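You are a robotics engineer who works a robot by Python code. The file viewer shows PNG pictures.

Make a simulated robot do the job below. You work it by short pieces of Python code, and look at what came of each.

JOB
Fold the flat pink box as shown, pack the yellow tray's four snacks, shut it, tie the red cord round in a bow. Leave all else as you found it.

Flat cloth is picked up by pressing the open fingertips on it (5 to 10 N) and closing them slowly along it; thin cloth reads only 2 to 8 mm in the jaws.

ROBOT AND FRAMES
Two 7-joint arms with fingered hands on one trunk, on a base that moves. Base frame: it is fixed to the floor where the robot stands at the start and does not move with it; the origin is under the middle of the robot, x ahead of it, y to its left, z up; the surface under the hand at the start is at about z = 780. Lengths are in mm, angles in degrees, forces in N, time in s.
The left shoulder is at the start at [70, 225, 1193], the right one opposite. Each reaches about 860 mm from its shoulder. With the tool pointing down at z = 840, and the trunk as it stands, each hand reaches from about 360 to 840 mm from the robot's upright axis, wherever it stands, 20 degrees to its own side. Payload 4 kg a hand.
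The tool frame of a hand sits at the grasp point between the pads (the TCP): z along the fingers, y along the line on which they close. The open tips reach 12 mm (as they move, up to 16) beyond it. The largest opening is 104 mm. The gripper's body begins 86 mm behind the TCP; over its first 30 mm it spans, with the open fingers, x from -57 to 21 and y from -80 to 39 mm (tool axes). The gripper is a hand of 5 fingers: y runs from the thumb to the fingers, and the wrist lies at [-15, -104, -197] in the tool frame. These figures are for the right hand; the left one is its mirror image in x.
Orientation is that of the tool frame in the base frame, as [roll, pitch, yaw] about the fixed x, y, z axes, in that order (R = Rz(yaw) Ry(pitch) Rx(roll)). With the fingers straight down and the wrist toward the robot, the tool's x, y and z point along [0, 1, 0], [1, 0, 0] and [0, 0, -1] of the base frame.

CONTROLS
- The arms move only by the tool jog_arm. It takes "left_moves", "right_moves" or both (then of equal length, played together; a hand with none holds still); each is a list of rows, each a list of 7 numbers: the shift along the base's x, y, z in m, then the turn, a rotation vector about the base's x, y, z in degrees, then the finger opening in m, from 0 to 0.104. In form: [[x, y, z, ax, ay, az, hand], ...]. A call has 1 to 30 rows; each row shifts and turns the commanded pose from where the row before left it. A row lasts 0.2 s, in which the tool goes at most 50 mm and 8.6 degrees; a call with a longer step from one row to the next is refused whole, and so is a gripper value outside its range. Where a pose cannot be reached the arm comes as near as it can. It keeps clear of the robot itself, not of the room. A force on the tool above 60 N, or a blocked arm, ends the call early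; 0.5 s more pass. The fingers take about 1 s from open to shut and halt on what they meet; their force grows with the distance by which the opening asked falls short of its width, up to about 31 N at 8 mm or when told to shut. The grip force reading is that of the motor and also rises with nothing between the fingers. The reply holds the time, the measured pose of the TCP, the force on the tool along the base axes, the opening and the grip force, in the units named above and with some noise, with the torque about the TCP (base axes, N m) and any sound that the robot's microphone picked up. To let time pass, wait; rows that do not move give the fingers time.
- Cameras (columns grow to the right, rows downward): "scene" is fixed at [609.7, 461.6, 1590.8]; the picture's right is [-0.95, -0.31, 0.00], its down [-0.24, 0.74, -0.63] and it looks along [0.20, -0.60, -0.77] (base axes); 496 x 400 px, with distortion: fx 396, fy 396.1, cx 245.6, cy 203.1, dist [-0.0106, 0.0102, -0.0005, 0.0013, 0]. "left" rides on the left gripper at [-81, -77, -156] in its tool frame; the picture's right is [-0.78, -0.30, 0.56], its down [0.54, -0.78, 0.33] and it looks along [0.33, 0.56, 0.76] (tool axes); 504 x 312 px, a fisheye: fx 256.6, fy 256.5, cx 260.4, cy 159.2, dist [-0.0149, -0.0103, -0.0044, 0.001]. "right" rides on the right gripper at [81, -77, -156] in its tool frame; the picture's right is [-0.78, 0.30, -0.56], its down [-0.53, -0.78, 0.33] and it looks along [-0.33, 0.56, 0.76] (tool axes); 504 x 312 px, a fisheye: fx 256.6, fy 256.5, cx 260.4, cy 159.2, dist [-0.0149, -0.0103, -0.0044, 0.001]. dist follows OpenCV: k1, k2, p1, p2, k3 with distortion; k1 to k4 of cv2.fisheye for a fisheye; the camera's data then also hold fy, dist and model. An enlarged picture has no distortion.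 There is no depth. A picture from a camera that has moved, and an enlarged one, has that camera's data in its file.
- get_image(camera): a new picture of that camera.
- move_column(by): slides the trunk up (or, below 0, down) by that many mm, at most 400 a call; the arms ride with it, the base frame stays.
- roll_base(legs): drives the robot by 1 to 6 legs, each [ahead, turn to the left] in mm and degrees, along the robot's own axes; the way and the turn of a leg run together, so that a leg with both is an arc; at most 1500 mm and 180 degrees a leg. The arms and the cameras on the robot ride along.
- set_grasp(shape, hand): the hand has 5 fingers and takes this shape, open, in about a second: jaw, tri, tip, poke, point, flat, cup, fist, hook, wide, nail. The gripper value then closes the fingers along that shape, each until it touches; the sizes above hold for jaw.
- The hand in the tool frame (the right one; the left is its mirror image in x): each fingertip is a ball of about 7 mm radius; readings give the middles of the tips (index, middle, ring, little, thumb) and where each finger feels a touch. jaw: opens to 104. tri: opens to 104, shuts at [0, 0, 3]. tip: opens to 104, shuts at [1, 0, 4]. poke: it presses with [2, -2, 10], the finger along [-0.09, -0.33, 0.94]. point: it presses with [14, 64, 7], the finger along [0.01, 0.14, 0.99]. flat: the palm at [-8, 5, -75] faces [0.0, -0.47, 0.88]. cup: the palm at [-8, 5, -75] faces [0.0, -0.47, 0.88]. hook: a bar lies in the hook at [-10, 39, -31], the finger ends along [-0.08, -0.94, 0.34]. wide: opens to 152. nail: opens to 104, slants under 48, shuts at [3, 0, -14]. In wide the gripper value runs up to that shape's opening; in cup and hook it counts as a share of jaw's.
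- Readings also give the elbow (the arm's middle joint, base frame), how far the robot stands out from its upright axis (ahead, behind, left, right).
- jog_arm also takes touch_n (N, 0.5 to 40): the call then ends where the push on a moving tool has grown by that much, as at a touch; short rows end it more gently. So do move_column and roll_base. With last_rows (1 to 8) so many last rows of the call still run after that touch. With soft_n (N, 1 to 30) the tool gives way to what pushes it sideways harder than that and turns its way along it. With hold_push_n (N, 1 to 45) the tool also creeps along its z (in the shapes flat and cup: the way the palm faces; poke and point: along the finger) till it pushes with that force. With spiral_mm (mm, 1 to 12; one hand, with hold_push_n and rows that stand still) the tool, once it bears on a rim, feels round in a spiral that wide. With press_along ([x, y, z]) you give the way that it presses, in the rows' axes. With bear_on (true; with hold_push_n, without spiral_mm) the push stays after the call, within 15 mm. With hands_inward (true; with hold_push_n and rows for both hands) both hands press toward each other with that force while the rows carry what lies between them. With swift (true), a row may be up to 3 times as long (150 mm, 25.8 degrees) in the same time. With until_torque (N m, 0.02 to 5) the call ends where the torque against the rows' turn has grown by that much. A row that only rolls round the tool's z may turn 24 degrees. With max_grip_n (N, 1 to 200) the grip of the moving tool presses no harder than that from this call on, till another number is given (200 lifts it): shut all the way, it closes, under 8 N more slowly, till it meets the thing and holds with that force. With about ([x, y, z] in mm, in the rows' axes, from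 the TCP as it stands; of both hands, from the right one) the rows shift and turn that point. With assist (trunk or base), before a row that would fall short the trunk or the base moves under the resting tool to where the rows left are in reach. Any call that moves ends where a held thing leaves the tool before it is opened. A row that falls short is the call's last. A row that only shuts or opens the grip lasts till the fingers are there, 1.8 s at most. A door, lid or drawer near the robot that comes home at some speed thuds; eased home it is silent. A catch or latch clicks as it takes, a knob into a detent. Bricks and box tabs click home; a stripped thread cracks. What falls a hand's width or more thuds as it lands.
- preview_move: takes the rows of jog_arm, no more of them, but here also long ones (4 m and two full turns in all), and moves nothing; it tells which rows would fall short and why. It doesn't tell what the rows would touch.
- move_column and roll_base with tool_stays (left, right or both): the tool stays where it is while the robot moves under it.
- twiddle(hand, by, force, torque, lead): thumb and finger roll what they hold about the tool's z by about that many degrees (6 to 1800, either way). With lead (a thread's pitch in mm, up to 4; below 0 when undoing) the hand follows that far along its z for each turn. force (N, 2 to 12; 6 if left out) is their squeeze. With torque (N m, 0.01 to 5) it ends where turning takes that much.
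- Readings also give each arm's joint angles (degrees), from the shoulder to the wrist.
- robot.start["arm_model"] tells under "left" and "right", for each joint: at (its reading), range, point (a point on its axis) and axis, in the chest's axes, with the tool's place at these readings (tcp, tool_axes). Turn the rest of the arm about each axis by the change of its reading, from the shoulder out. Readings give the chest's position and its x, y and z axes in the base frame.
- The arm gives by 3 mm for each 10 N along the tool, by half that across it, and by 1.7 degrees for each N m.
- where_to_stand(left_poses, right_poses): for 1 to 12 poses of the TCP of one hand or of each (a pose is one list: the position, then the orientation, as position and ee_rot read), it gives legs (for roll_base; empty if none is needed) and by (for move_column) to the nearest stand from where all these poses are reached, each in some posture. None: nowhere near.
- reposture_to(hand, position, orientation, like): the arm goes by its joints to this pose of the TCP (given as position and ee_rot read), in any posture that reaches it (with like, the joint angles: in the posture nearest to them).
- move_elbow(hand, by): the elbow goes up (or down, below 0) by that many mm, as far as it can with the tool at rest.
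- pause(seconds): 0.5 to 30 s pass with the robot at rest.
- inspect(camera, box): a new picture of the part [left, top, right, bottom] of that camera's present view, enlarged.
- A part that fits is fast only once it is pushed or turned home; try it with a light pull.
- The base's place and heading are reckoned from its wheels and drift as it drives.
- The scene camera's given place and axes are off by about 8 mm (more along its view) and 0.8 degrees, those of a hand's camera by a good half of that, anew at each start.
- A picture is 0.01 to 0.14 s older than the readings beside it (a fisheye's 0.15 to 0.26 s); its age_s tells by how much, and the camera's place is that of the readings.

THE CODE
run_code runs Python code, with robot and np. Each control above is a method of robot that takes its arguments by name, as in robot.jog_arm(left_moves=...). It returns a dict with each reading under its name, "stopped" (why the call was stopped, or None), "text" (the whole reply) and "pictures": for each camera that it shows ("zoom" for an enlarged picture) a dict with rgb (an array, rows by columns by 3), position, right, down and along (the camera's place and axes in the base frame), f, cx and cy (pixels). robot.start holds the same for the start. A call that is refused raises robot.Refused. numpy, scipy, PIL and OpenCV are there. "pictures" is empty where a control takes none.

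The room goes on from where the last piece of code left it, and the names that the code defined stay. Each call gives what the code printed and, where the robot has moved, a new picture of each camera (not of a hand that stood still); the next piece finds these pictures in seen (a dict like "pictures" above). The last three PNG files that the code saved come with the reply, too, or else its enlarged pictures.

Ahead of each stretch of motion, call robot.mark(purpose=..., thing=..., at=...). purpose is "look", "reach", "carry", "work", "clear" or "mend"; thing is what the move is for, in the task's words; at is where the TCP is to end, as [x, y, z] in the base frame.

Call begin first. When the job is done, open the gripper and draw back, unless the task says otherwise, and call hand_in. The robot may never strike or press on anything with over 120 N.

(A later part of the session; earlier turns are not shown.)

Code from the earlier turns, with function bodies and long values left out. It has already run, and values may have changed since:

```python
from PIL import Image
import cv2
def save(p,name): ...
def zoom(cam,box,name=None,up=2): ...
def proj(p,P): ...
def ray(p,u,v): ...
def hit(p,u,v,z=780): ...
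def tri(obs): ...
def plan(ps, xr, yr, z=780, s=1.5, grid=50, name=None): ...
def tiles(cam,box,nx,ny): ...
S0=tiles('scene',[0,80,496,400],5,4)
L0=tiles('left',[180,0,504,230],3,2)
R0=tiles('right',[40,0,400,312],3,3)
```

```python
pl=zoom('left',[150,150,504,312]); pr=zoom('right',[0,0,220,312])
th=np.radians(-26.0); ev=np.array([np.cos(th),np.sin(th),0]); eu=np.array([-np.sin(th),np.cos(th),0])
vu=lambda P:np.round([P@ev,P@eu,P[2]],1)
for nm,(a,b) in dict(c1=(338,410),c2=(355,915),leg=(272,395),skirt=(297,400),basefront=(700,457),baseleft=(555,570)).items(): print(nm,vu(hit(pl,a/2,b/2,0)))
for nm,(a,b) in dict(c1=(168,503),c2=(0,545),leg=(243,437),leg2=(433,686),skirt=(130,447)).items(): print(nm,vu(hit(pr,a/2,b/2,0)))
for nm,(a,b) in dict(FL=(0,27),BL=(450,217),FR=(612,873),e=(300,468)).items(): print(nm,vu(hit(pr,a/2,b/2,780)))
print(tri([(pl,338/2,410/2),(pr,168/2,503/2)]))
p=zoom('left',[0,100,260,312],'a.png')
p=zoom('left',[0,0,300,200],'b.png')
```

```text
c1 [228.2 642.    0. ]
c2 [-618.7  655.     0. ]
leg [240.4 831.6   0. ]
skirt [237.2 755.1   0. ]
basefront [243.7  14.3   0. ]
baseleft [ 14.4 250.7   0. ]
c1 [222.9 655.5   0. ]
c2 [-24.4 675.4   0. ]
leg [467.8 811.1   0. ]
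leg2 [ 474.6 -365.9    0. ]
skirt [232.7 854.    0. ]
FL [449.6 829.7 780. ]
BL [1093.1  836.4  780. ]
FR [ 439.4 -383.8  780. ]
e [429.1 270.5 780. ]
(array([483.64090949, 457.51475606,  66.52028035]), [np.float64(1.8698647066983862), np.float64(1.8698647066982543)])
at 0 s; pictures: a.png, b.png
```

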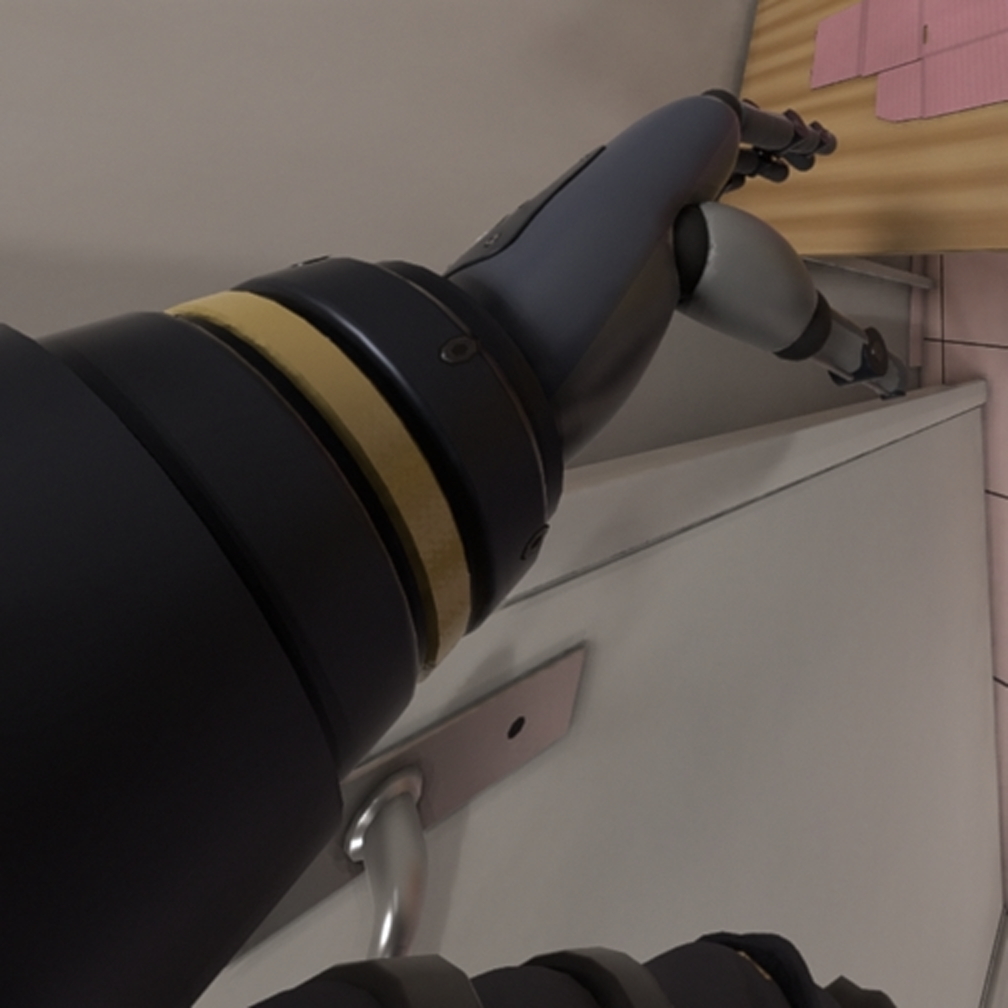

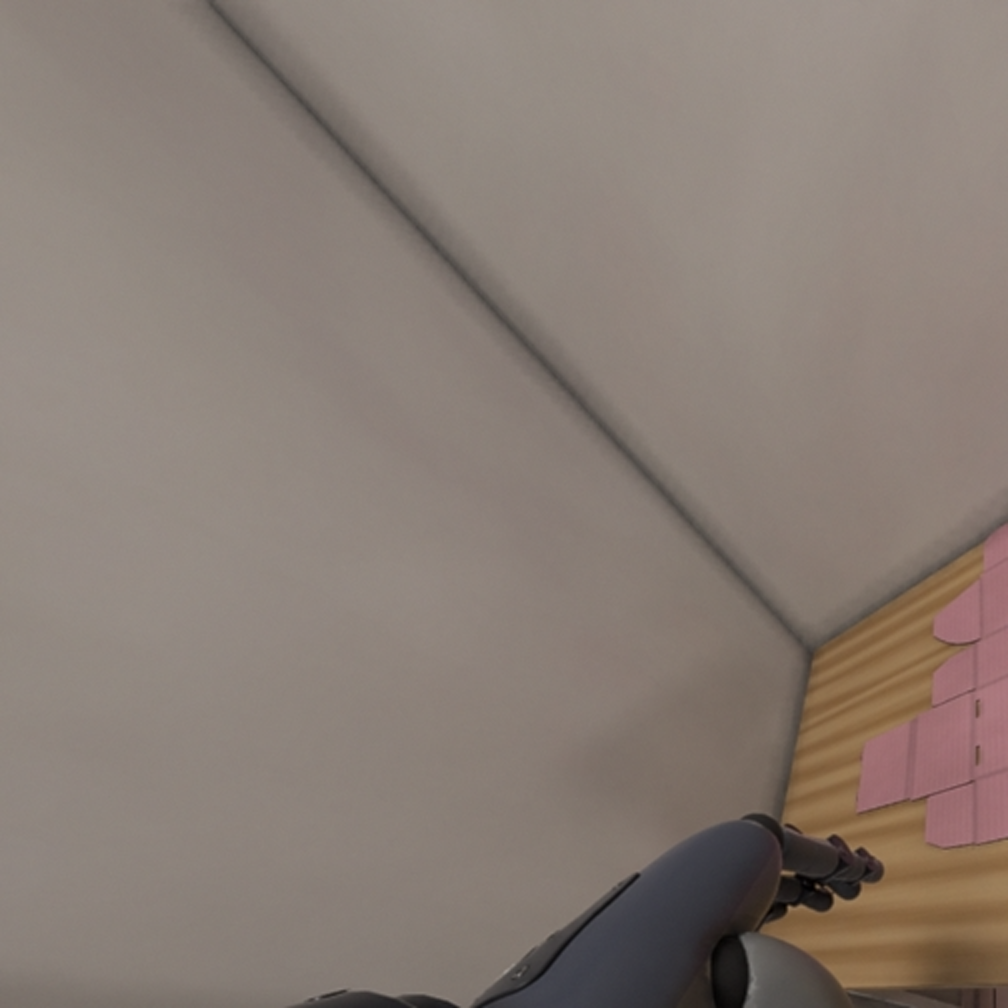

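```python
p=zoom('right',[255,105,345,185],'a.png')
p=zoom('right',[210,240,290,305],'b.png')
p=zoom('scene',[290,305,370,375],'c.png')
r=robot.preview_move(left_moves=[[0.1,0,-0.1,0,0,0,0.05]])
print(r)
print(robot.where_to_stand(left_poses=[[800,150,790,180,0,64]],right_poses=[[710,-47,790,180,0,64]]))
```

```text
{'stopped': None, 'text': 'every row is in reach\nleft fingertips at the last pose, as now bent (base frame): [[704.0, 203.0, 891.0], [705.0, 220.0, 890.0], [706.0, 237.0, 894.0], [703.0, 252.0, 913.0], [587.0, 209.0, 892.0]]', 'every row is in reach': '', 'left fingertips at the last pose, as now bent (base frame)': [[704.0, 203.0, 891.0], [705.0, 220.0, 890.0], [706.0, 237.0, 894.0], [703.0, 252.0, 913.0], [587.0, 209.0, 892.0]], 'pictures': {}}
{'stopped': None, 'text': 'legs: [[150.0, 0.0]]\nby: -100.0', 'legs': [[150.0, 0.0]], 'by': -100.0, 'pictures': {}}
at 0 s; pictures: scene, a.png, b.png, c.png
```

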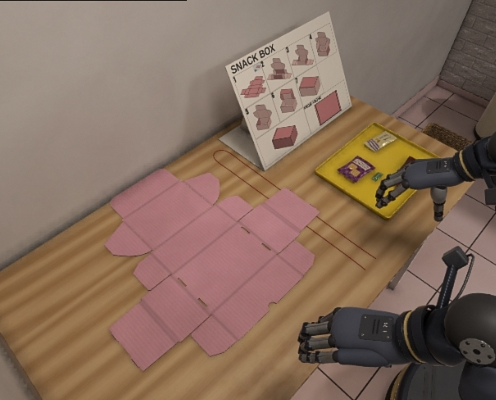

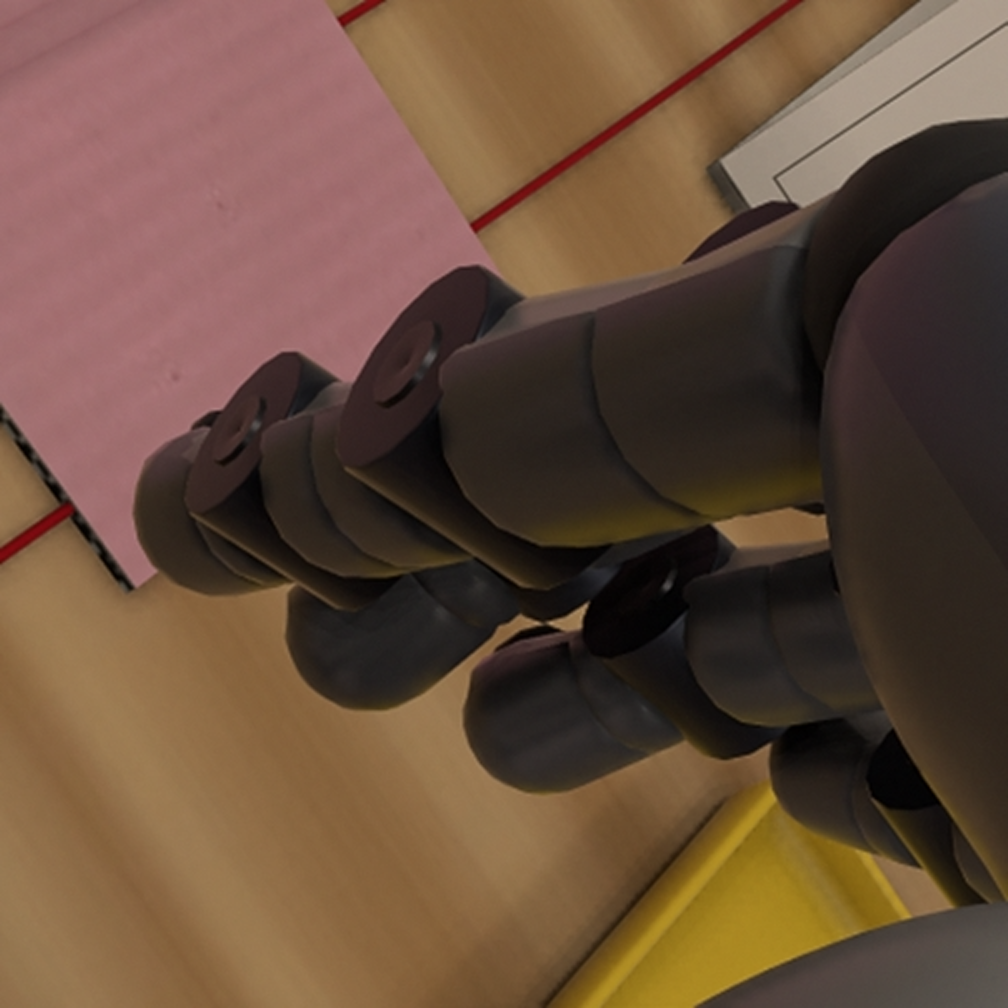

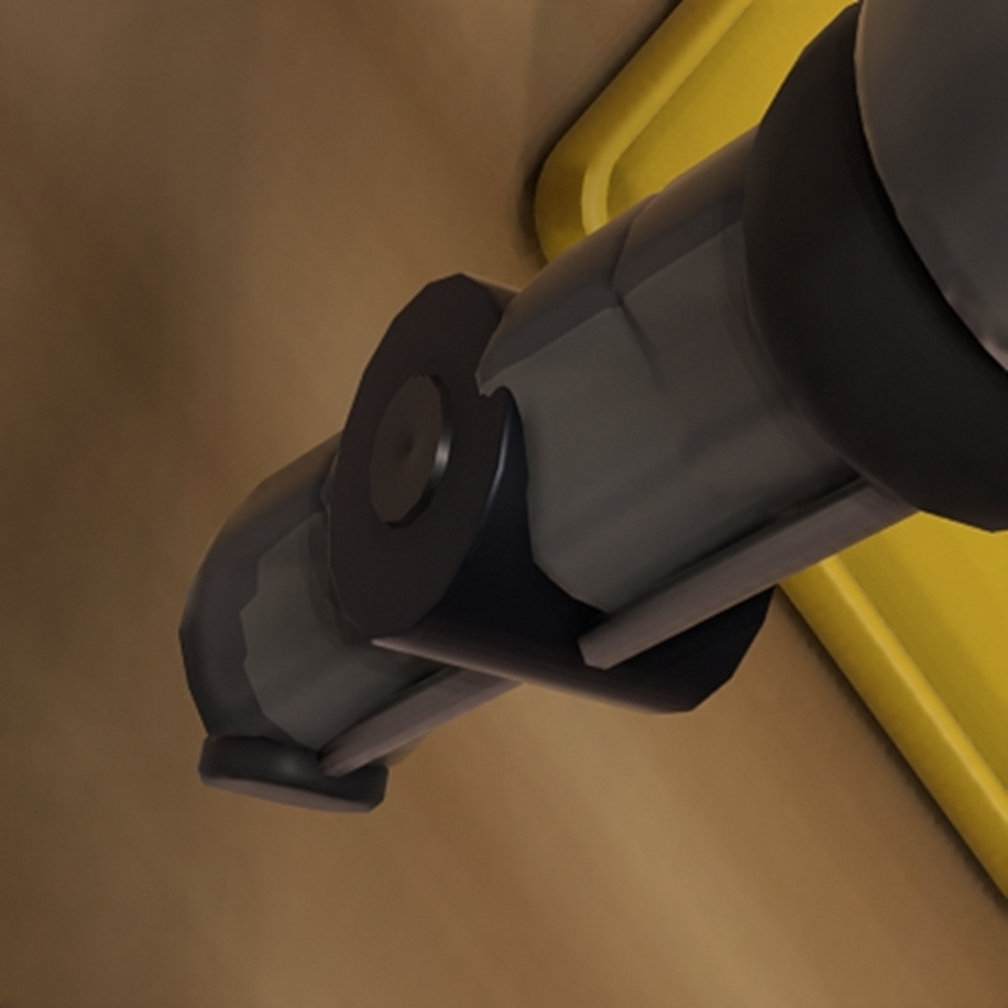

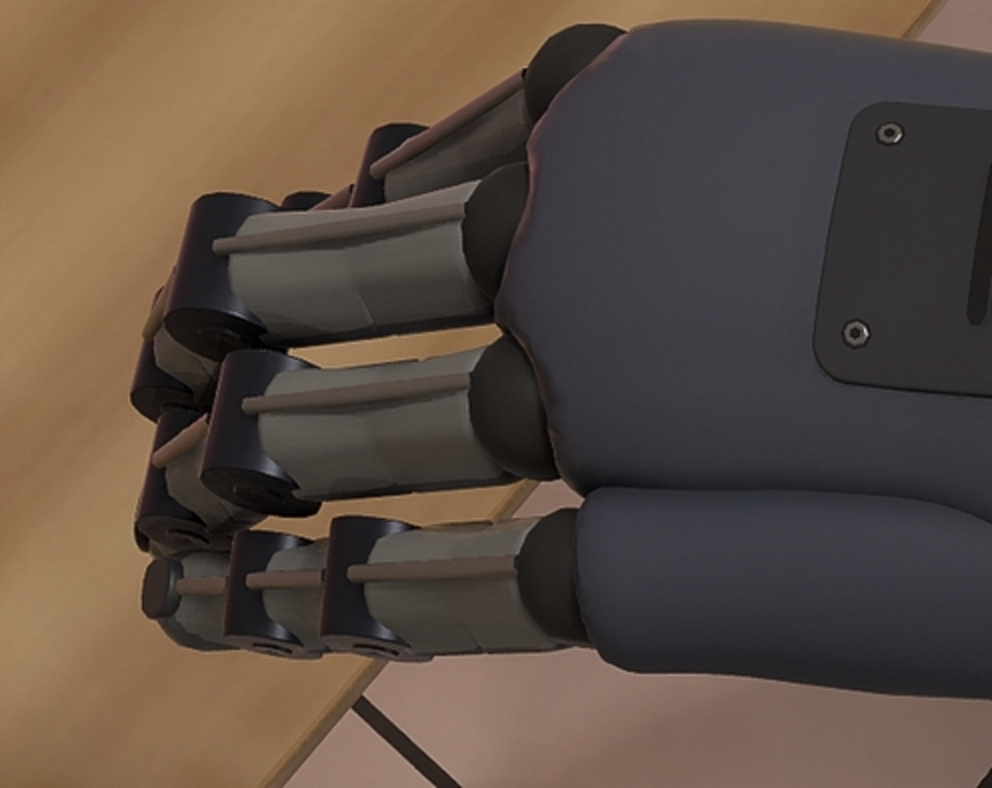

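```python
from scipy.spatial.transform import Rotation as Rot
RW=Rot.from_euler('z',-26,degrees=True).as_matrix()   # work -> base
def toW(p):
    q=dict(p)
    for k in('position','right','down','along'): q[k]=RW.T@p[k]
    # orthonormalise
    M=np.stack([q['right'],q['down'],q['along']],1); U,_,Vt=np.linalg.svd(M); M=U@Vt
    q['right'],q['down'],q['along']=M.T
    return q
S0w=[toW(p) for p in tiles('scene',[90,140,390,380],4,4)]
o=plan(S0w,(540,830),(340,680),z=782,s=3.5,grid=20,name='a.png')
o=plan(S0w,(540,830),(80,420),z=782,s=3.5,grid=20,name='b.png')
o=plan(S0w,(770,1110),(190,570),z=782,s=3,grid=20,name='c.png')
```

```text
at 0 s; pictures: a.png, b.png, c.png
```

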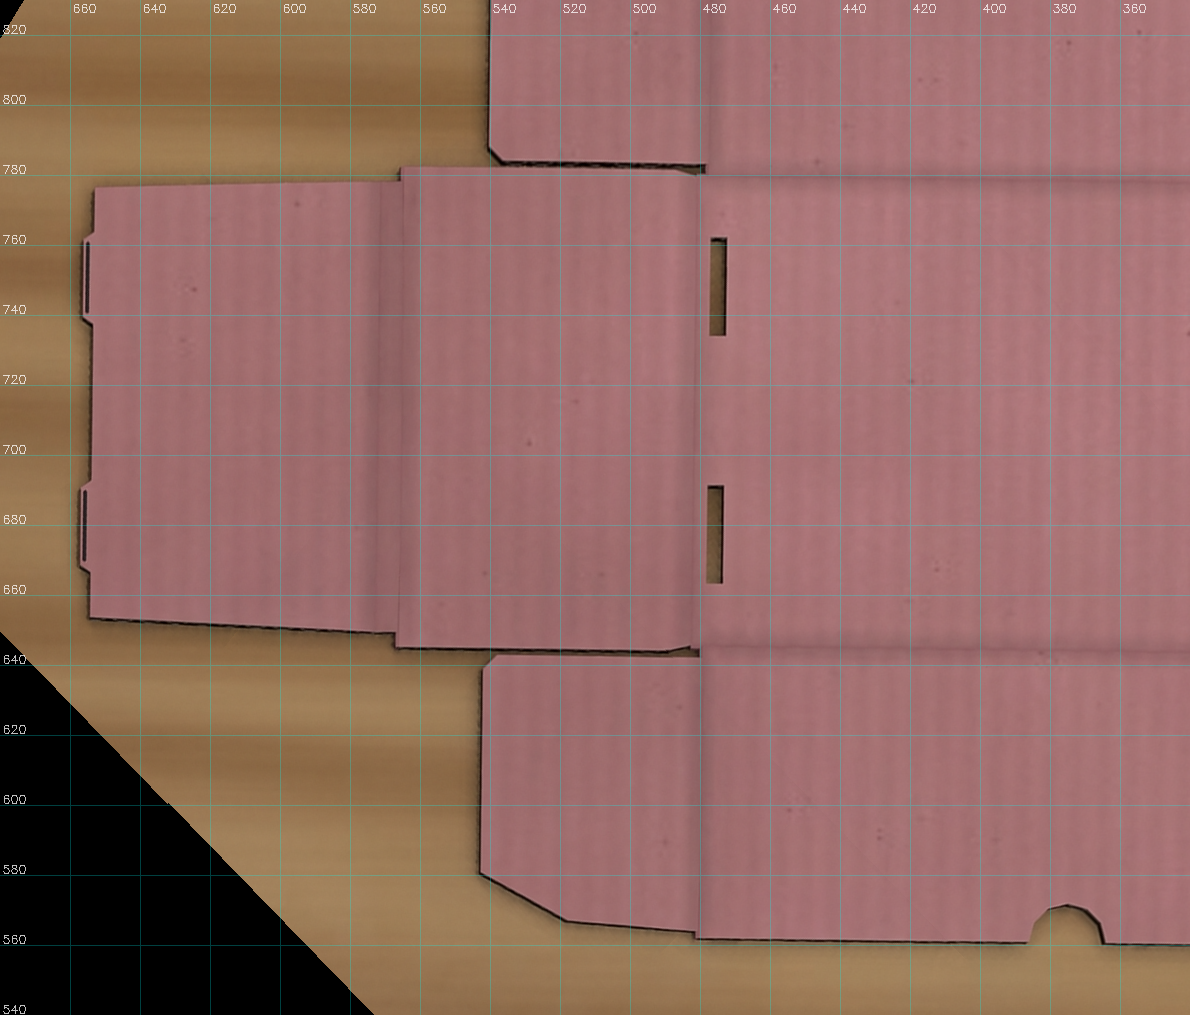

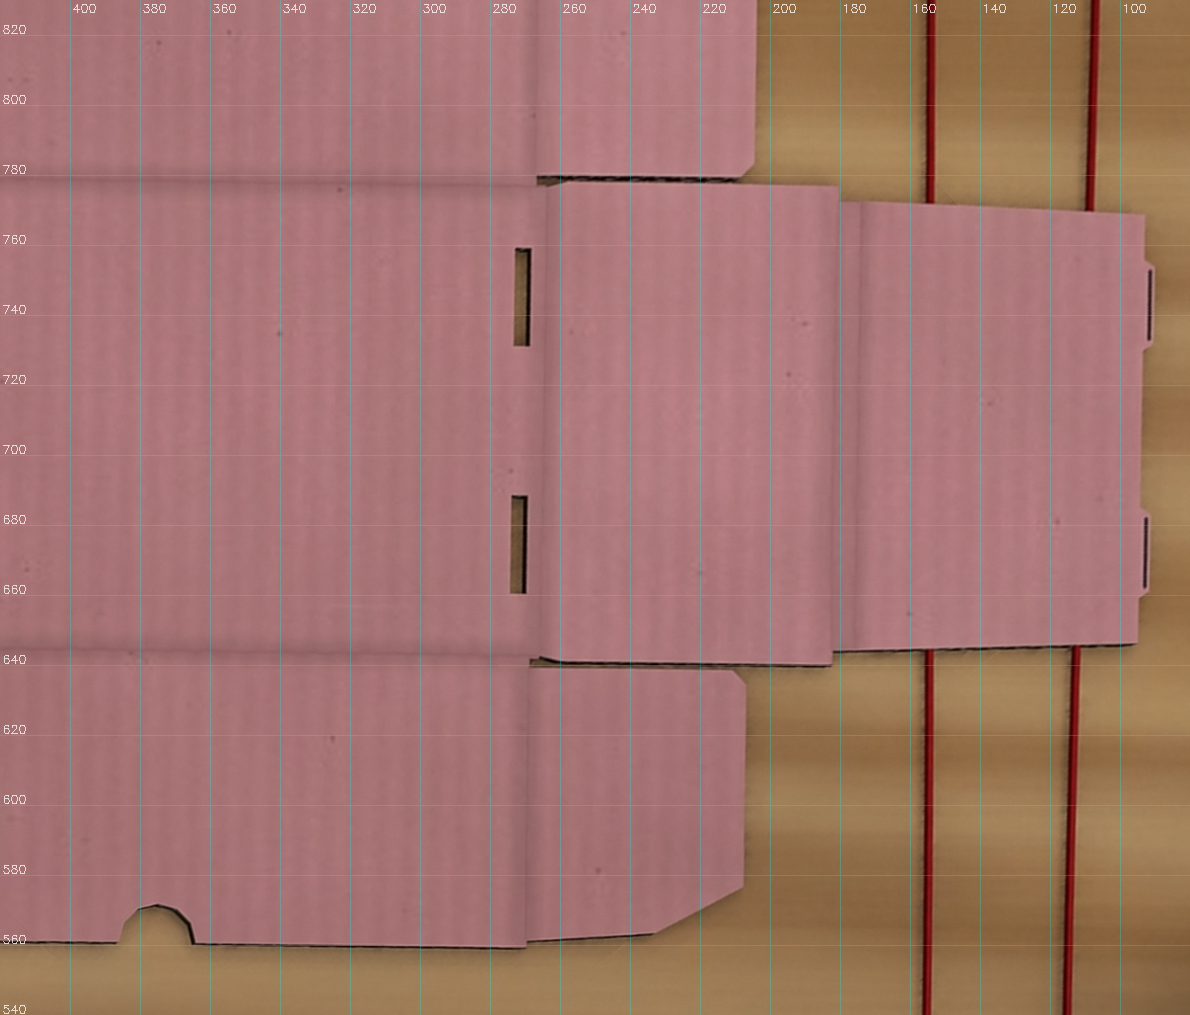

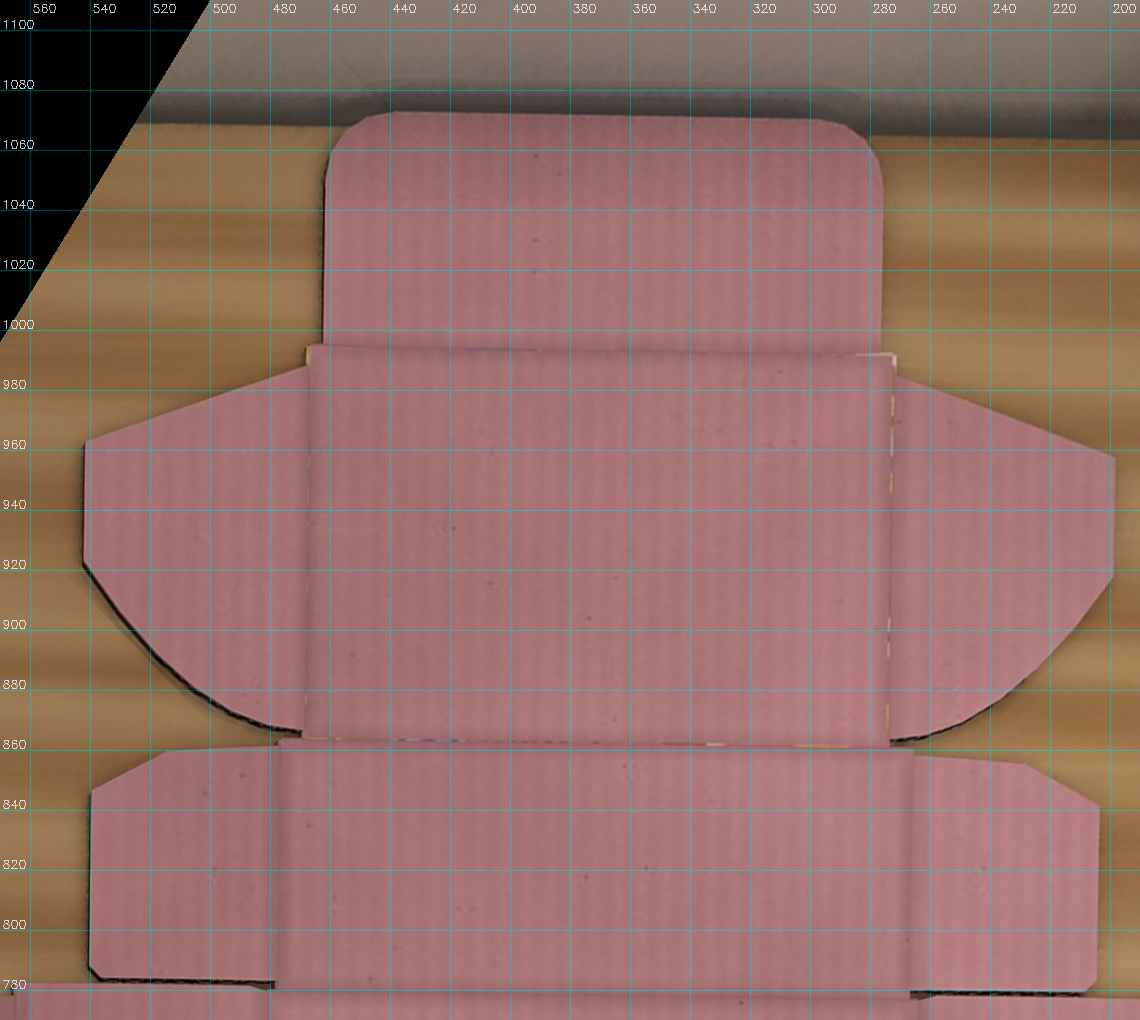

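```python
lib=r'''
import numpy as np, cv2
from scipy.spatial.transform import Rotation as Rot, Slerp
from scipy.optimize import least_squares
AM=robot.start['arm_model']
def fk(h,q):
    m=AM[h]; R=np.eye(3); t=np.zeros(3); pts=[]; axs=[]
    for i in range(7):
        p=np.array(m['point'][i]); a=np.array(m['axis'][i]); a=a/np.linalg.norm(a)
        pts.append(R@p+t); axs.append(R@a)
        Ri=Rot.from_rotvec(a*np.radians(q[i]-m['at'][i])).as_matrix()
        t=R@(p-Ri@p)+t; R=R@Ri
    return R@np.array(m['tcp'])+t, R@np.array(m['tool_axes']).T, np.array(pts), np.array(axs)
def ori(yaw=0,tilt=0,roll=0):
    # tool down, fingers ahead; yaw left +; tilt + = fingertips swing ahead (wrist lower); roll + about the hand's heading (tips swing to the left)
    R0=np.array([[0,1,0],[1,0,0],[0,0,-1.]])
    return Rot.from_euler('z',yaw,degrees=True).as_matrix()@Rot.from_euler('x',roll,degrees=True).as_matrix()@Rot.from_euler('y',-tilt,degrees=True).as_matrix()@R0
def ik(h,P,R,stand,q0=None,w=0.02):
    # P,R in work frame; stand=(v,u,heading,chest z)
    Rs=Rot.from_euler('z',stand[2],degrees=True).as_matrix(); c=np.array([stand[0],stand[1],stand[3]])
    Pc=Rs.T@(np.array(P,float)-c); Rc=Rs.T@R
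    rg=np.array(AM[h]['range']); qr=np.array([30,20,-15,110,0,-80,20.])
    q0=np.array(AM[h]['at']) if q0 is None else np.array(q0)
    def f(q):
        p,Rq,_,_=fk(h,q)
        return np.r_[p-Pc,200*Rot.from_matrix(Rq@Rc.T).as_rotvec(),w*(q-qr)*np.array([.3,1,1,.1,.3,.3,.2])]
    s=least_squares(f,np.clip(q0,rg[:,0]+2.1,rg[:,1]-2.1),bounds=(rg[:,0]+2,rg[:,1]-2),max_nfev=60)
    p,Rq,pts,_=fk(h,s.x)
    return s.x,np.linalg.norm(s.fun[:6]),Rs@pts[3]+c,Rs@pts[5]+c
'''
exec(lib)
tests=[('L press start','left',[700,390,792],ori(0,0)),('L press start t20','left',[700,390,792],ori(10,20)),('L press edge','left',[480,330,792],ori(0,0)),
('L yaw-90 edge','left',[480,410,830],ori(-90)),('L yaw-90 hi','left',[480,410,930],ori(-90)),('L yaw+90','left',[480,410,830],ori(90)),('L under side','left',[410,470,790],ori(10,60)),
('R under front','right',[350,280,790],ori(20,60)),('R over front','right',[440,280,860],ori(20,0)),('R flat back','right',[590,110,775],ori(90,0)),('R yaw90','right',[480,190,830],ori(90)),('R yaw90 hi','right',[480,190,930],ori(90)),('R under side','right',[410,130,790],ori(10,60)),('R corn','right',[682,-235,800],ori(0))]
for stand in [(0,0,26,1192),(90,44,26,1192),(90,44,10,1192),(60,120,10,1192)]:
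    print(stand)
    for n,h,P,R in tests:
        q,e,el,wr=ik(h,P,R,stand); print('  %-18s err %5.1f'%(n,e),np.round(q).astype(int),np.round(el).astype(int))
```

```text
(0, 0, 26, 1192)
  L press start      err  34.7 [ 68  -9 -21   7  29 -34 -21] [ 267  313 1087]
  L press start t20  err   0.0 [ 59  -8 -18  17  17 -19  -7] [ 247  310 1039]
  L press edge       err   0.0 [ 24   9 -24  92  19 -73   0] [ 78 337 900]
  L yaw-90 edge      err   0.0 [  59    7  -15   34   52 -105 -108] [ 211  389 1037]
  L yaw-90 hi        err   0.0 [  63   11  -22   46   64 -113  -95] [ 209  413 1062]
  L yaw+90           err   0.0 [  38   -1  -28   75  -22 -107   81] [166 315 944]
  L under side       err   0.0 [ -4  24 -12  85   3  22  20] [-93 349 888]
  R under front      err   0.0 [  -8  -13  -51   74 -118  -62  106] [  95 -107  875]
  R over front       err   0.0 [ 27 -11 -42  95 -18 -97  45] [271 -34 912]
  R flat back        err   0.0 [ 30  18 -18  77  53 -78 -51] [ 360 -180  928]
  R yaw90            err   0.0 [ 26   9 -24  97  41 -86 -32] [ 322 -142  905]
  R yaw90 hi         err   0.0 [ 36  10 -24 104  46 -97 -22] [ 366 -124  937]
  R under side       err   0.0 [ -16    3  -44   94 -112  -63  105] [  95 -209  870]
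  R corn             err   0.0 [  4  39  10  94  26 -69  22] [ 287 -346  941]
(90, 44, 26, 1192)
  L press start      err   0.0 [ 46  -2 -24  52  19 -59  -7] [288 367 976]
  L press start t20  err   0.0 [ 32   1 -26  69   5 -41  12] [225 359 921]
  L press edge       err   0.0 [  9  12 -25 113  14 -78   4] [ 87 362 874]
  L yaw-90 edge      err   0.0 [  38   18  -22   77   68 -109  -87] [199 455 954]
  L yaw-90 hi        err   0.0 [  47   23  -26   83   80 -113  -74] [214 491 997]
  L yaw+90           err   0.0 [  20   -5  -23  100  -37 -113   70] [186 300 890]
  L under side       err   0.0 [-22  25  -7  98   7  25  14] [-90 359 906]
  R under front      err   0.0 [ -22  -11  -54   80 -129  -66  109] [ 119 -106  890]
  R over front       err   0.0 [  14  -10  -50  111  -28 -104   44] [298 -22 882]
  R flat back        err   0.0 [ 13  21 -13 101  51 -82 -45] [ 379 -193  894]
  R yaw90            err   0.0 [ 12  12 -26 118  36 -89 -25] [ 353 -147  878]
  R yaw90 hi         err   0.0 [  25   12  -26  125   44 -103  -13] [ 415 -116  905]
  R under side       err   0.0 [ -30    5  -46   99 -123  -67  110] [ 119 -207  900]
  R corn             err   0.0 [-17  36  26 110  29 -69  19] [ 285 -335  937]
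(90, 44, 10, 1192)
  L press start      err   0.0 [ 33  17 -16  75  23 -66   1] [290 400 936]
  L press start t20  err   0.0 [ 20  18 -17  86   5 -46  20] [227 394 902]
  L press edge       err   0.0 [ -6  24 -10 125  16 -76  12] [ 88 404 888]
  L yaw-90 edge      err   0.0 [  20   31   -2   92   72 -111  -83] [203 466 933]
  L yaw-90 hi        err   0.0 [  29   40   -6   98   87 -113  -69] [221 510 980]
  L yaw+90           err   0.0 [  10   -2   -4  114  -42 -113   64] [198 277 871]
  L under side       err   0.0 [-40  24   7 102  24  33   2] [-77 384 949]
  R under front      err   0.0 [ -24  -14  -58   75 -138  -57  114] [ 66 -94 898]
  R over front       err   0.1 [  26  -14  -66  100  -13 -102   53] [324 -43 912]
  R flat back        err   0.0 [ 25   6 -25  87  45 -84 -52] [ 355 -164  901]
  R yaw90            err   0.0 [ 19  -1 -36 105  35 -90 -33] [ 318 -127  886]
  R yaw90 hi         err   0.0 [  32   -1  -37  111   42 -101  -20] [ 379 -115  920]
  R under side       err   0.0 [ -27    3  -50   95 -128  -56  112] [  61 -189  892]
  R corn             err   0.0 [  8  32   0 102  23 -72  17] [ 287 -326  917]
(60, 120, 10, 1192)
  L press start      err   0.0 [ 37   9 -21  70  15 -66   7] [290 433 941]
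  L press start t20  err   0.0 [ 24  10 -22  82  -6 -48  28] [231 428 902]
  L press edge       err   0.0 [  2  15 -22 121   5 -80  18] [103 437 872]
  L yaw-90 edge      err   0.0 [  23   24   -9   94   67 -108  -75] [203 508 923]
  L yaw-90 hi        err   0.0 [  33   29  -11  100   79 -113  -61] [234 540 961]
  L yaw+90           err   0.0 [  13  -12  -10  107  -52 -113   68] [190 296 883]
  L under side       err   0.0 [ -32   38  -20  106 -116  -44  142] [-67 525 957]
  R under front      err   0.0 [ -25   -2  -54   89 -133  -51  114] [ 36 -86 889]
  R over front       err   0.0 [ 12 -11 -51 112 -21 -99  33] [233   1 881]
  R flat back        err   0.0 [ 25  13 -19  85  52 -87 -59] [ 333 -129  908]
  R yaw90            err   0.0 [ 18   8 -28 109  43 -92 -38] [ 293 -103  886]
  R yaw90 hi         err   0.0 [  30    8  -28  115   51 -103  -25] [352 -93 917]
  R under side       err   0.0 [ -29   12  -43  103 -124  -52  116] [  36 -171  900]
  R corn             err   0.0 [ 12  37   4  90  32 -67   7] [ 273 -274  939]
at 0 s; pictures: none, as the robot has not moved
```

```python
lib2=r'''
ST={'r':robot.start}
def upd(r):
    if 'left_position' in r or 'right_position' in r:
        d=dict(ST['r']); d.update(r); ST['r']=d
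    return r
def pose(h):
    r=ST['r']; return RW.T@np.array(r[h+'_position']), RW.T@Rot.from_euler('xyz',r[h+'_ee_rot'],degrees=True).as_matrix()
def tips(h):
    P,R=pose(h); return P+np.array(ST['r'][h+'_fingertips'])@R.T
def ytr(R):
    R0=np.array([[0,1,0],[1,0,0],[0,0,-1.]]); e=Rot.from_matrix(R@R0.T).as_euler('ZXY',degrees=True); return np.array([e[0],-e[2],e[1]])
def stand():
    r=ST['r']; c=RW.T@np.array(r['chest position']); ax=RW.T@np.array(r['chest axes'][0]); return (c[0],c[1],np.degrees(np.arctan2(ax[1],ax[0])),c[2])
def show(hs=('left','right'),r=None):
    s=ST['r']
    for h in hs:
        P,R=pose(h)
        print(h[0].upper(),np.round(P,1),'ytr',np.round(ytr(R),1),'F',np.round(RW.T@np.array(s[h+'_ft_force']),1),'w',s[h+'_gripper_width'],'g',s[h+'_grasp_force'],'el',np.round(RW.T@np.array(s[h+'_elbow'])).astype(int),'q',np.round(s[h+'_joint angles']).astype(int))
KNOWN=('time','left_position','left_ee_rot','left_ft_force','left_moment','left_gripper_width','left_grasp_force','left_shape','left_fingertips','left_joint angles','left_elbow','right_position','right_ee_rot','right_ft_force','right_moment','right_gripper_width','right_grasp_force','right_shape','right_fingertips','right_joint angles','right_elbow','trunk travel','robot x','stands out','chest')
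def extra(r):
    t=[l for l in r['text'].split('\n') if not l.startswith(KNOWN)]
    if t or r['stopped']: print('  >>',r['stopped'] or '',' | '.join(t))
def mark(purpose,thing,at):
    robot.mark(purpose=purpose,thing=thing,at=[float(round(x,1)) for x in RW@np.array(at,float)])
'''
exec(lib2)
def cap(h,box,nx=2,ny=2):
    return dict(h=h,ps=[toW(p) for p in tiles(h,box,nx,ny)],pose=pose(h) if h!='scene' else None,tips=np.array(ST['r'][h+'_fingertips']) if h!='scene' else None)
CAL0=[dict(h='left',ps=[toW(p) for p in L0],pose=pose('left')),dict(h='right',ps=[toW(p) for p in R0],pose=pose('right'))]
TIP0={'right':[toW(zoom('right',[255,105,345,185])),toW(zoom('right',[210,240,290,305])),pose('right'),tips('right')],
      'left':[toW(zoom('left',[175,105,265,185],'a.png')),toW(zoom('left',[235,240,315,305],'b.png')),pose('left'),tips('left')]}
mark('reach','flat pink box',[560,387,994])
r=upd(robot.roll_base(legs=[[100,-10]])); extra(r); show(); print(stand()); print(r['robot x, y, heading'])
print(robot.preview_move(left_moves=[[0.1,0,0,0,0,0,0.104]])['text'], RW@tips('left')[0])
```

```text
L [563.1 384.2 994.5] ytr [15.5  0.1  0. ] F [-0.4  0.3  1. ] w 103.6 g 0.1 el [267 431 957] q [  37   21  -15  116   21 -110   24]
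R [582.   28.4 946. ] ytr [15.5 -0.   0.1] F [0.6 0.1 0.2] w 103.4 g 0.1 el [ 355 -135  891] q [  21    4  -17  130   -2 -114   17]
(np.float64(92.54685309951378), np.float64(37.6836832246666), np.float64(15.542951405296806), np.float64(1192.3))
[103.4, -10.7, -10.5]
every row is in reach
left fingertips at the last pose, as now bent (base frame): [[831.0, 82.0, 991.0], [835.0, 98.0, 990.0], [839.0, 115.0, 994.0], [839.0, 130.0, 1013.0], [717.0, 109.0, 993.0]] [730.71752862  81.87681231 991.40175752]
at 2 s; pictures: scene, right, left, a.png, b.png
```

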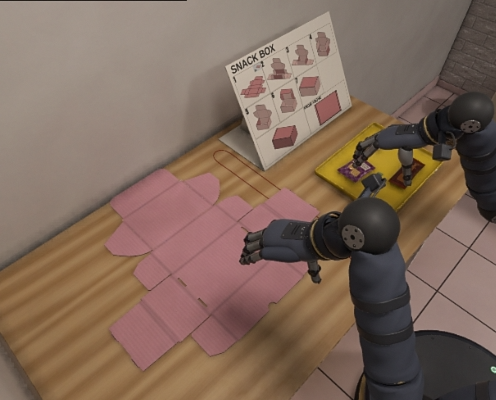

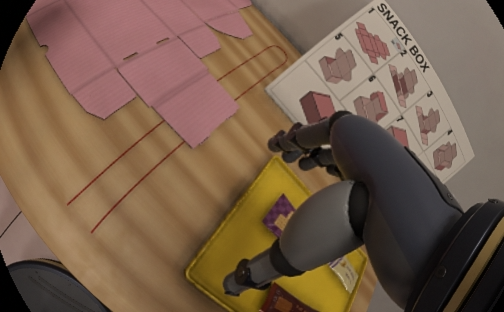

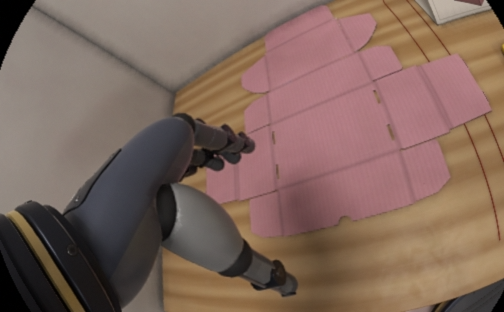

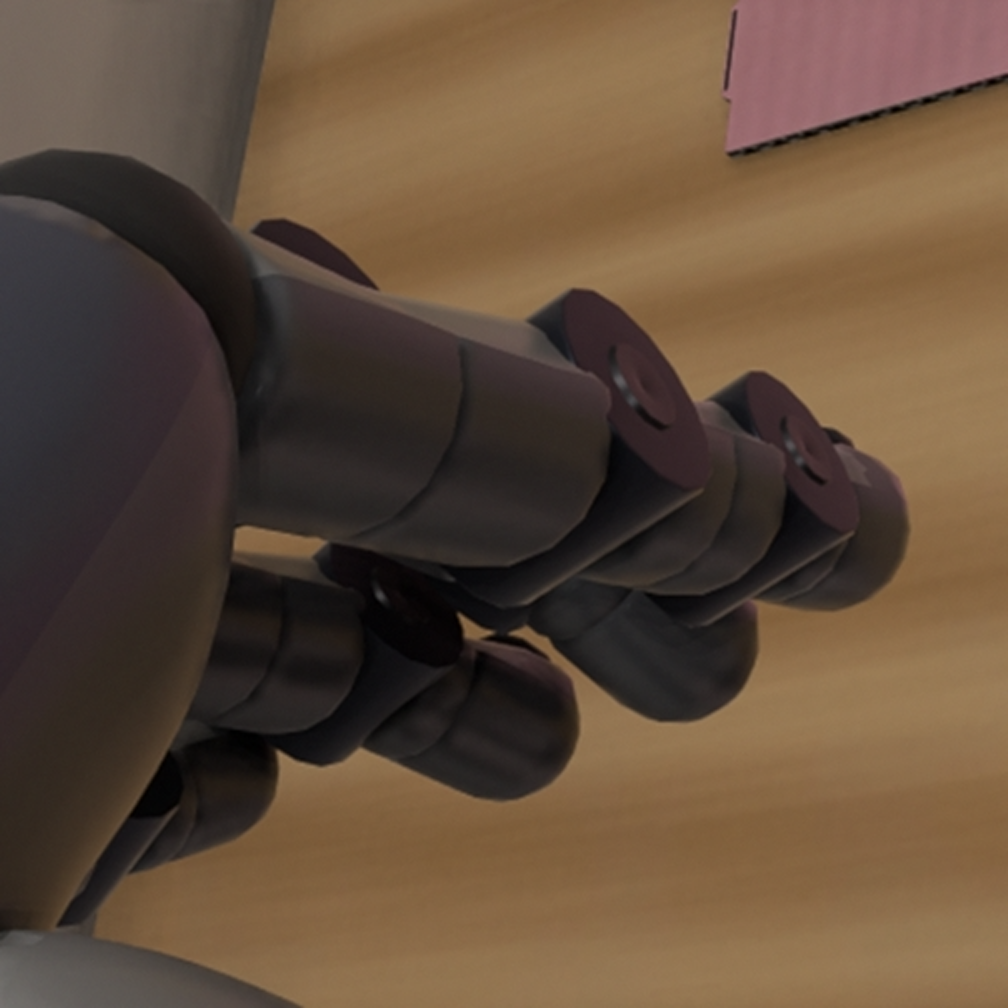

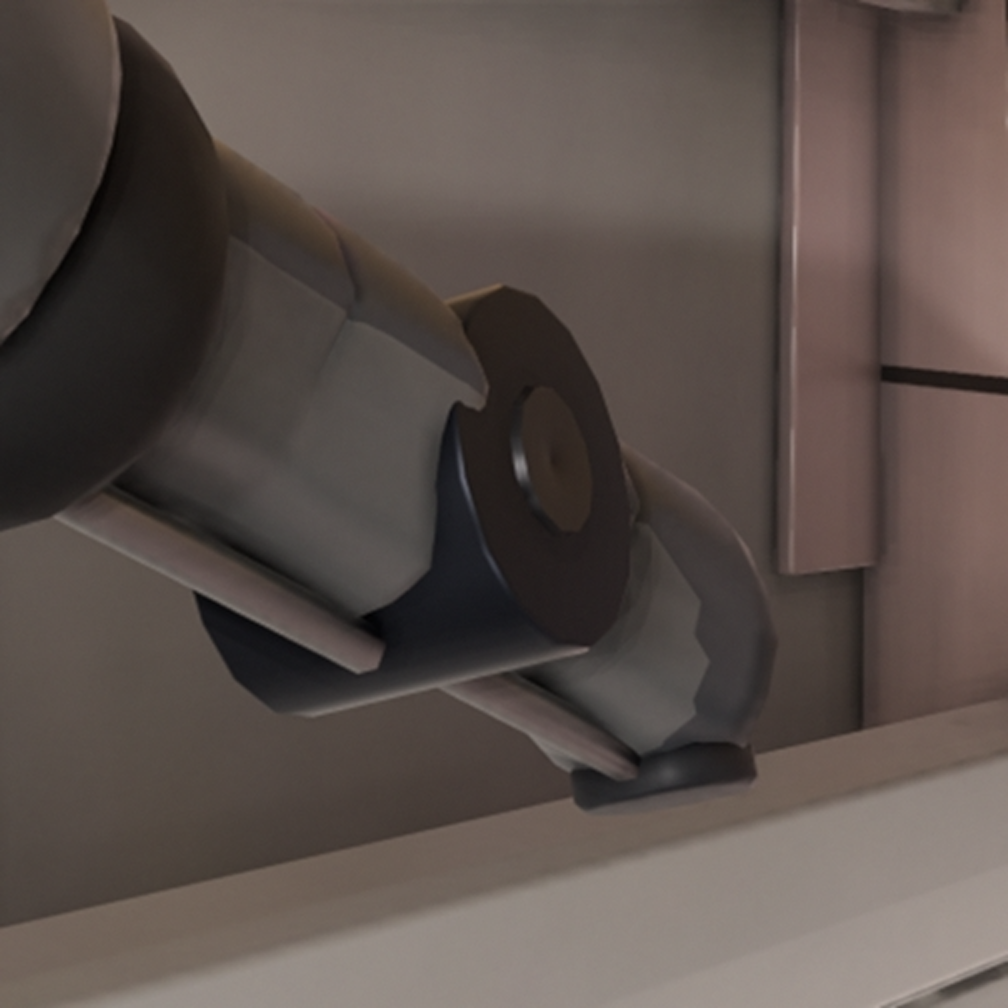

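```python
lib3=r'''
OPEN={'left':104.,'right':104.}
def mkpath(h,wps,speed=220,rspeed=38,n=None,start=None,ease=True,blend=0.0):
    # wps: list of (P,R,open); returns list of poses, one per row
    P0,R0=start if start is not None else pose(h)
    Ps=[np.array(P0,float)];Rs=[R0];Os=[OPEN[h]]
    for w in wps:
        Ps.append(np.array(w[0],float) if w[0] is not None else Ps[-1]); Rs.append(w[1] if len(w)>1 and w[1] is not None else Rs[-1]); Os.append(w[2] if len(w)>2 and w[2] is not None else Os[-1])
    T=[0]
    for i in range(1,len(Ps)):
        a=np.degrees(Rot.from_matrix(Rs[i]@Rs[i-1].T).magnitude())
        T.append(T[-1]+max(np.linalg.norm(Ps[i]-Ps[i-1])/speed,a/rspeed,abs(Os[i]-Os[i-1])/130,1e-3))
    T=np.array(T); N=max(1,int(np.ceil(T[-1]/0.2-1e-6)))
    if ease and N>2: N+=1
    if n: N=n
    wgt=np.ones(N)
    if ease and N>3: wgt[0]=wgt[-1]=0.5
    ts=np.minimum(np.cumsum(wgt)/wgt.sum()*T[-1],T[-1])
    sl=Slerp(T,Rot.from_matrix(np.array(Rs))); Ps=np.array(Ps)
    return (P0,R0),[(np.array([np.interp(t,T,Ps[:,k]) for k in range(3)]),sl(t).as_matrix(),float(np.interp(t,T,Os))) for t in ts]
def torows(st,path):
    P,R=st; rows=[]
    for Q,S,o in path:
        rows.append([float(x) for x in np.r_[RW@(Q-P)/1000,RW@np.degrees(Rot.from_matrix(S@R.T).as_rotvec()),max(0,o)/1000]]); P,R=Q,S
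    return rows
def plan_rows(left=None,right=None,starts={},**k):
    W={h:w for h,w in(('left',left),('right',right)) if w is not None}
    N=k.pop('n',None) or max(len(mkpath(h,w,start=starts.get(h),**k)[1]) for h,w in W.items())
    return {h:mkpath(h,w,n=N,start=starts.get(h),**k) for h,w in W.items()}
CMD={'left':None,'right':None}
def go(left=None,right=None,speed=220,rspeed=38,n=None,hold=0,ease=True,dry=False,cmd=False,quiet=False,check=True,**kw):
    starts={h:CMD[h] for h in CMD if cmd and CMD[h] is not None}
    pp=plan_rows(left,right,starts=starts,speed=speed,rspeed=rspeed,n=n,ease=ease)
    rows={h:torows(*pp[h]) for h in pp}
    for h in rows: rows[h]+=[[0,0,0,0,0,0,rows[h][-1][6]]]*hold
    N=len(next(iter(rows.values())))
    for i in range(0,N,30):
        a={h+'_moves':rows[h][i:i+30] for h in rows}
        if dry or check:
            t=robot.preview_move(**a)['text']
            if dry: print(N,'rows:',t.split('\n')[0] if t.startswith('every') else t); return
            if not t.startswith('every'):
                print('NOT RUN:',t); raise RuntimeError('reach')
        r=upd(robot.jog_arm(**a,**kw))
        if not quiet or r['stopped']: extra(r)
        if r['stopped']:
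            for h in rows: CMD[h]=None; OPEN[h]=pp[h][1][-1][2]
            break
    else:
        for h in rows: OPEN[h]=pp[h][1][-1][2]; CMD[h]=pp[h][1][-1][:2]
    if not quiet: show(tuple(rows))
    return r
def rel(h,d,o=None,**k):
    P,R=pose(h); return go(**{h:[(P+np.array(d,float),R,o)]},**k)
def shape(h,s):
    r=upd(robot.set_grasp(shape=s,hand=h)); OPEN[h]=152. if s=='wide' else 104.; extra(r); print(h,s,r[h+'_gripper_width'],r[h+'_fingertips']); return r
'''
exec(lib3)
CAL1=[cap('left',[190,0,504,250],3,2),cap('right',[20,0,300,170],3,2)]
TIP1={'left':[toW(zoom('scene',[232,222,332,292],'a.png')),pose('left'),tips('left')],'right':[toW(zoom('scene',[340,120,430,190],'b.png')),pose('right'),tips('right')]}
for h in TIP1: print(h,np.round(2*proj(TIP1[h][0],TIP1[h][2])))
for h in TIP0: print(h,np.round(2*proj(TIP0[h][0],TIP0[h][3][:4])),np.round(2*proj(TIP0[h][1],TIP0[h][3][4])),TIP0[h][0]['f'])
mark('reach','flat pink box',[688,378,792])
go(left=[([688,378,850],ori(0,0),30)])
CAL1.append(cap('left',[190,0,504,312],3,3))
TIP1['left2']=[toW(zoom('scene',[195,225,275,295],'c.png')),pose('left'),tips('left')]
print(np.round(2*proj(TIP1['left2'][0],TIP1['left2'][2])))
```

```text
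left [[152. 246.]
 [105. 315.]
 [ 51. 373.]
 [ 23. 386.]
 [737. 545.]]
right [[ 64. 453.]
 [ 84. 405.]
 [113. 345.]
 [167. 238.]
 [627. 630.]]
right [[179. 514.]
 [330. 615.]
 [502. 706.]
 [797. 756.]] [[277. 582.]] 1361.8
left [[833. 490.]
 [685. 599.]
 [510. 679.]
 [205. 733.]] [[659. 560.]] 1359.9
  >>  left joints allow a turn about the tool's z of: [80.0, -110.0]
L [686.3 378.3 848.8] ytr [ 0.1 -0.3  0. ] F [0.9 0.1 0.1] w 32.0 g 0.0 el [286 404 955] q [ 39  15 -22  79  25 -74   4]
[[392. 287.]
 [322. 333.]
 [264. 370.]
 [191. 388.]
 [539. 443.]]
at 3 s; pictures: scene, left, a.png, b.png, c.png
```

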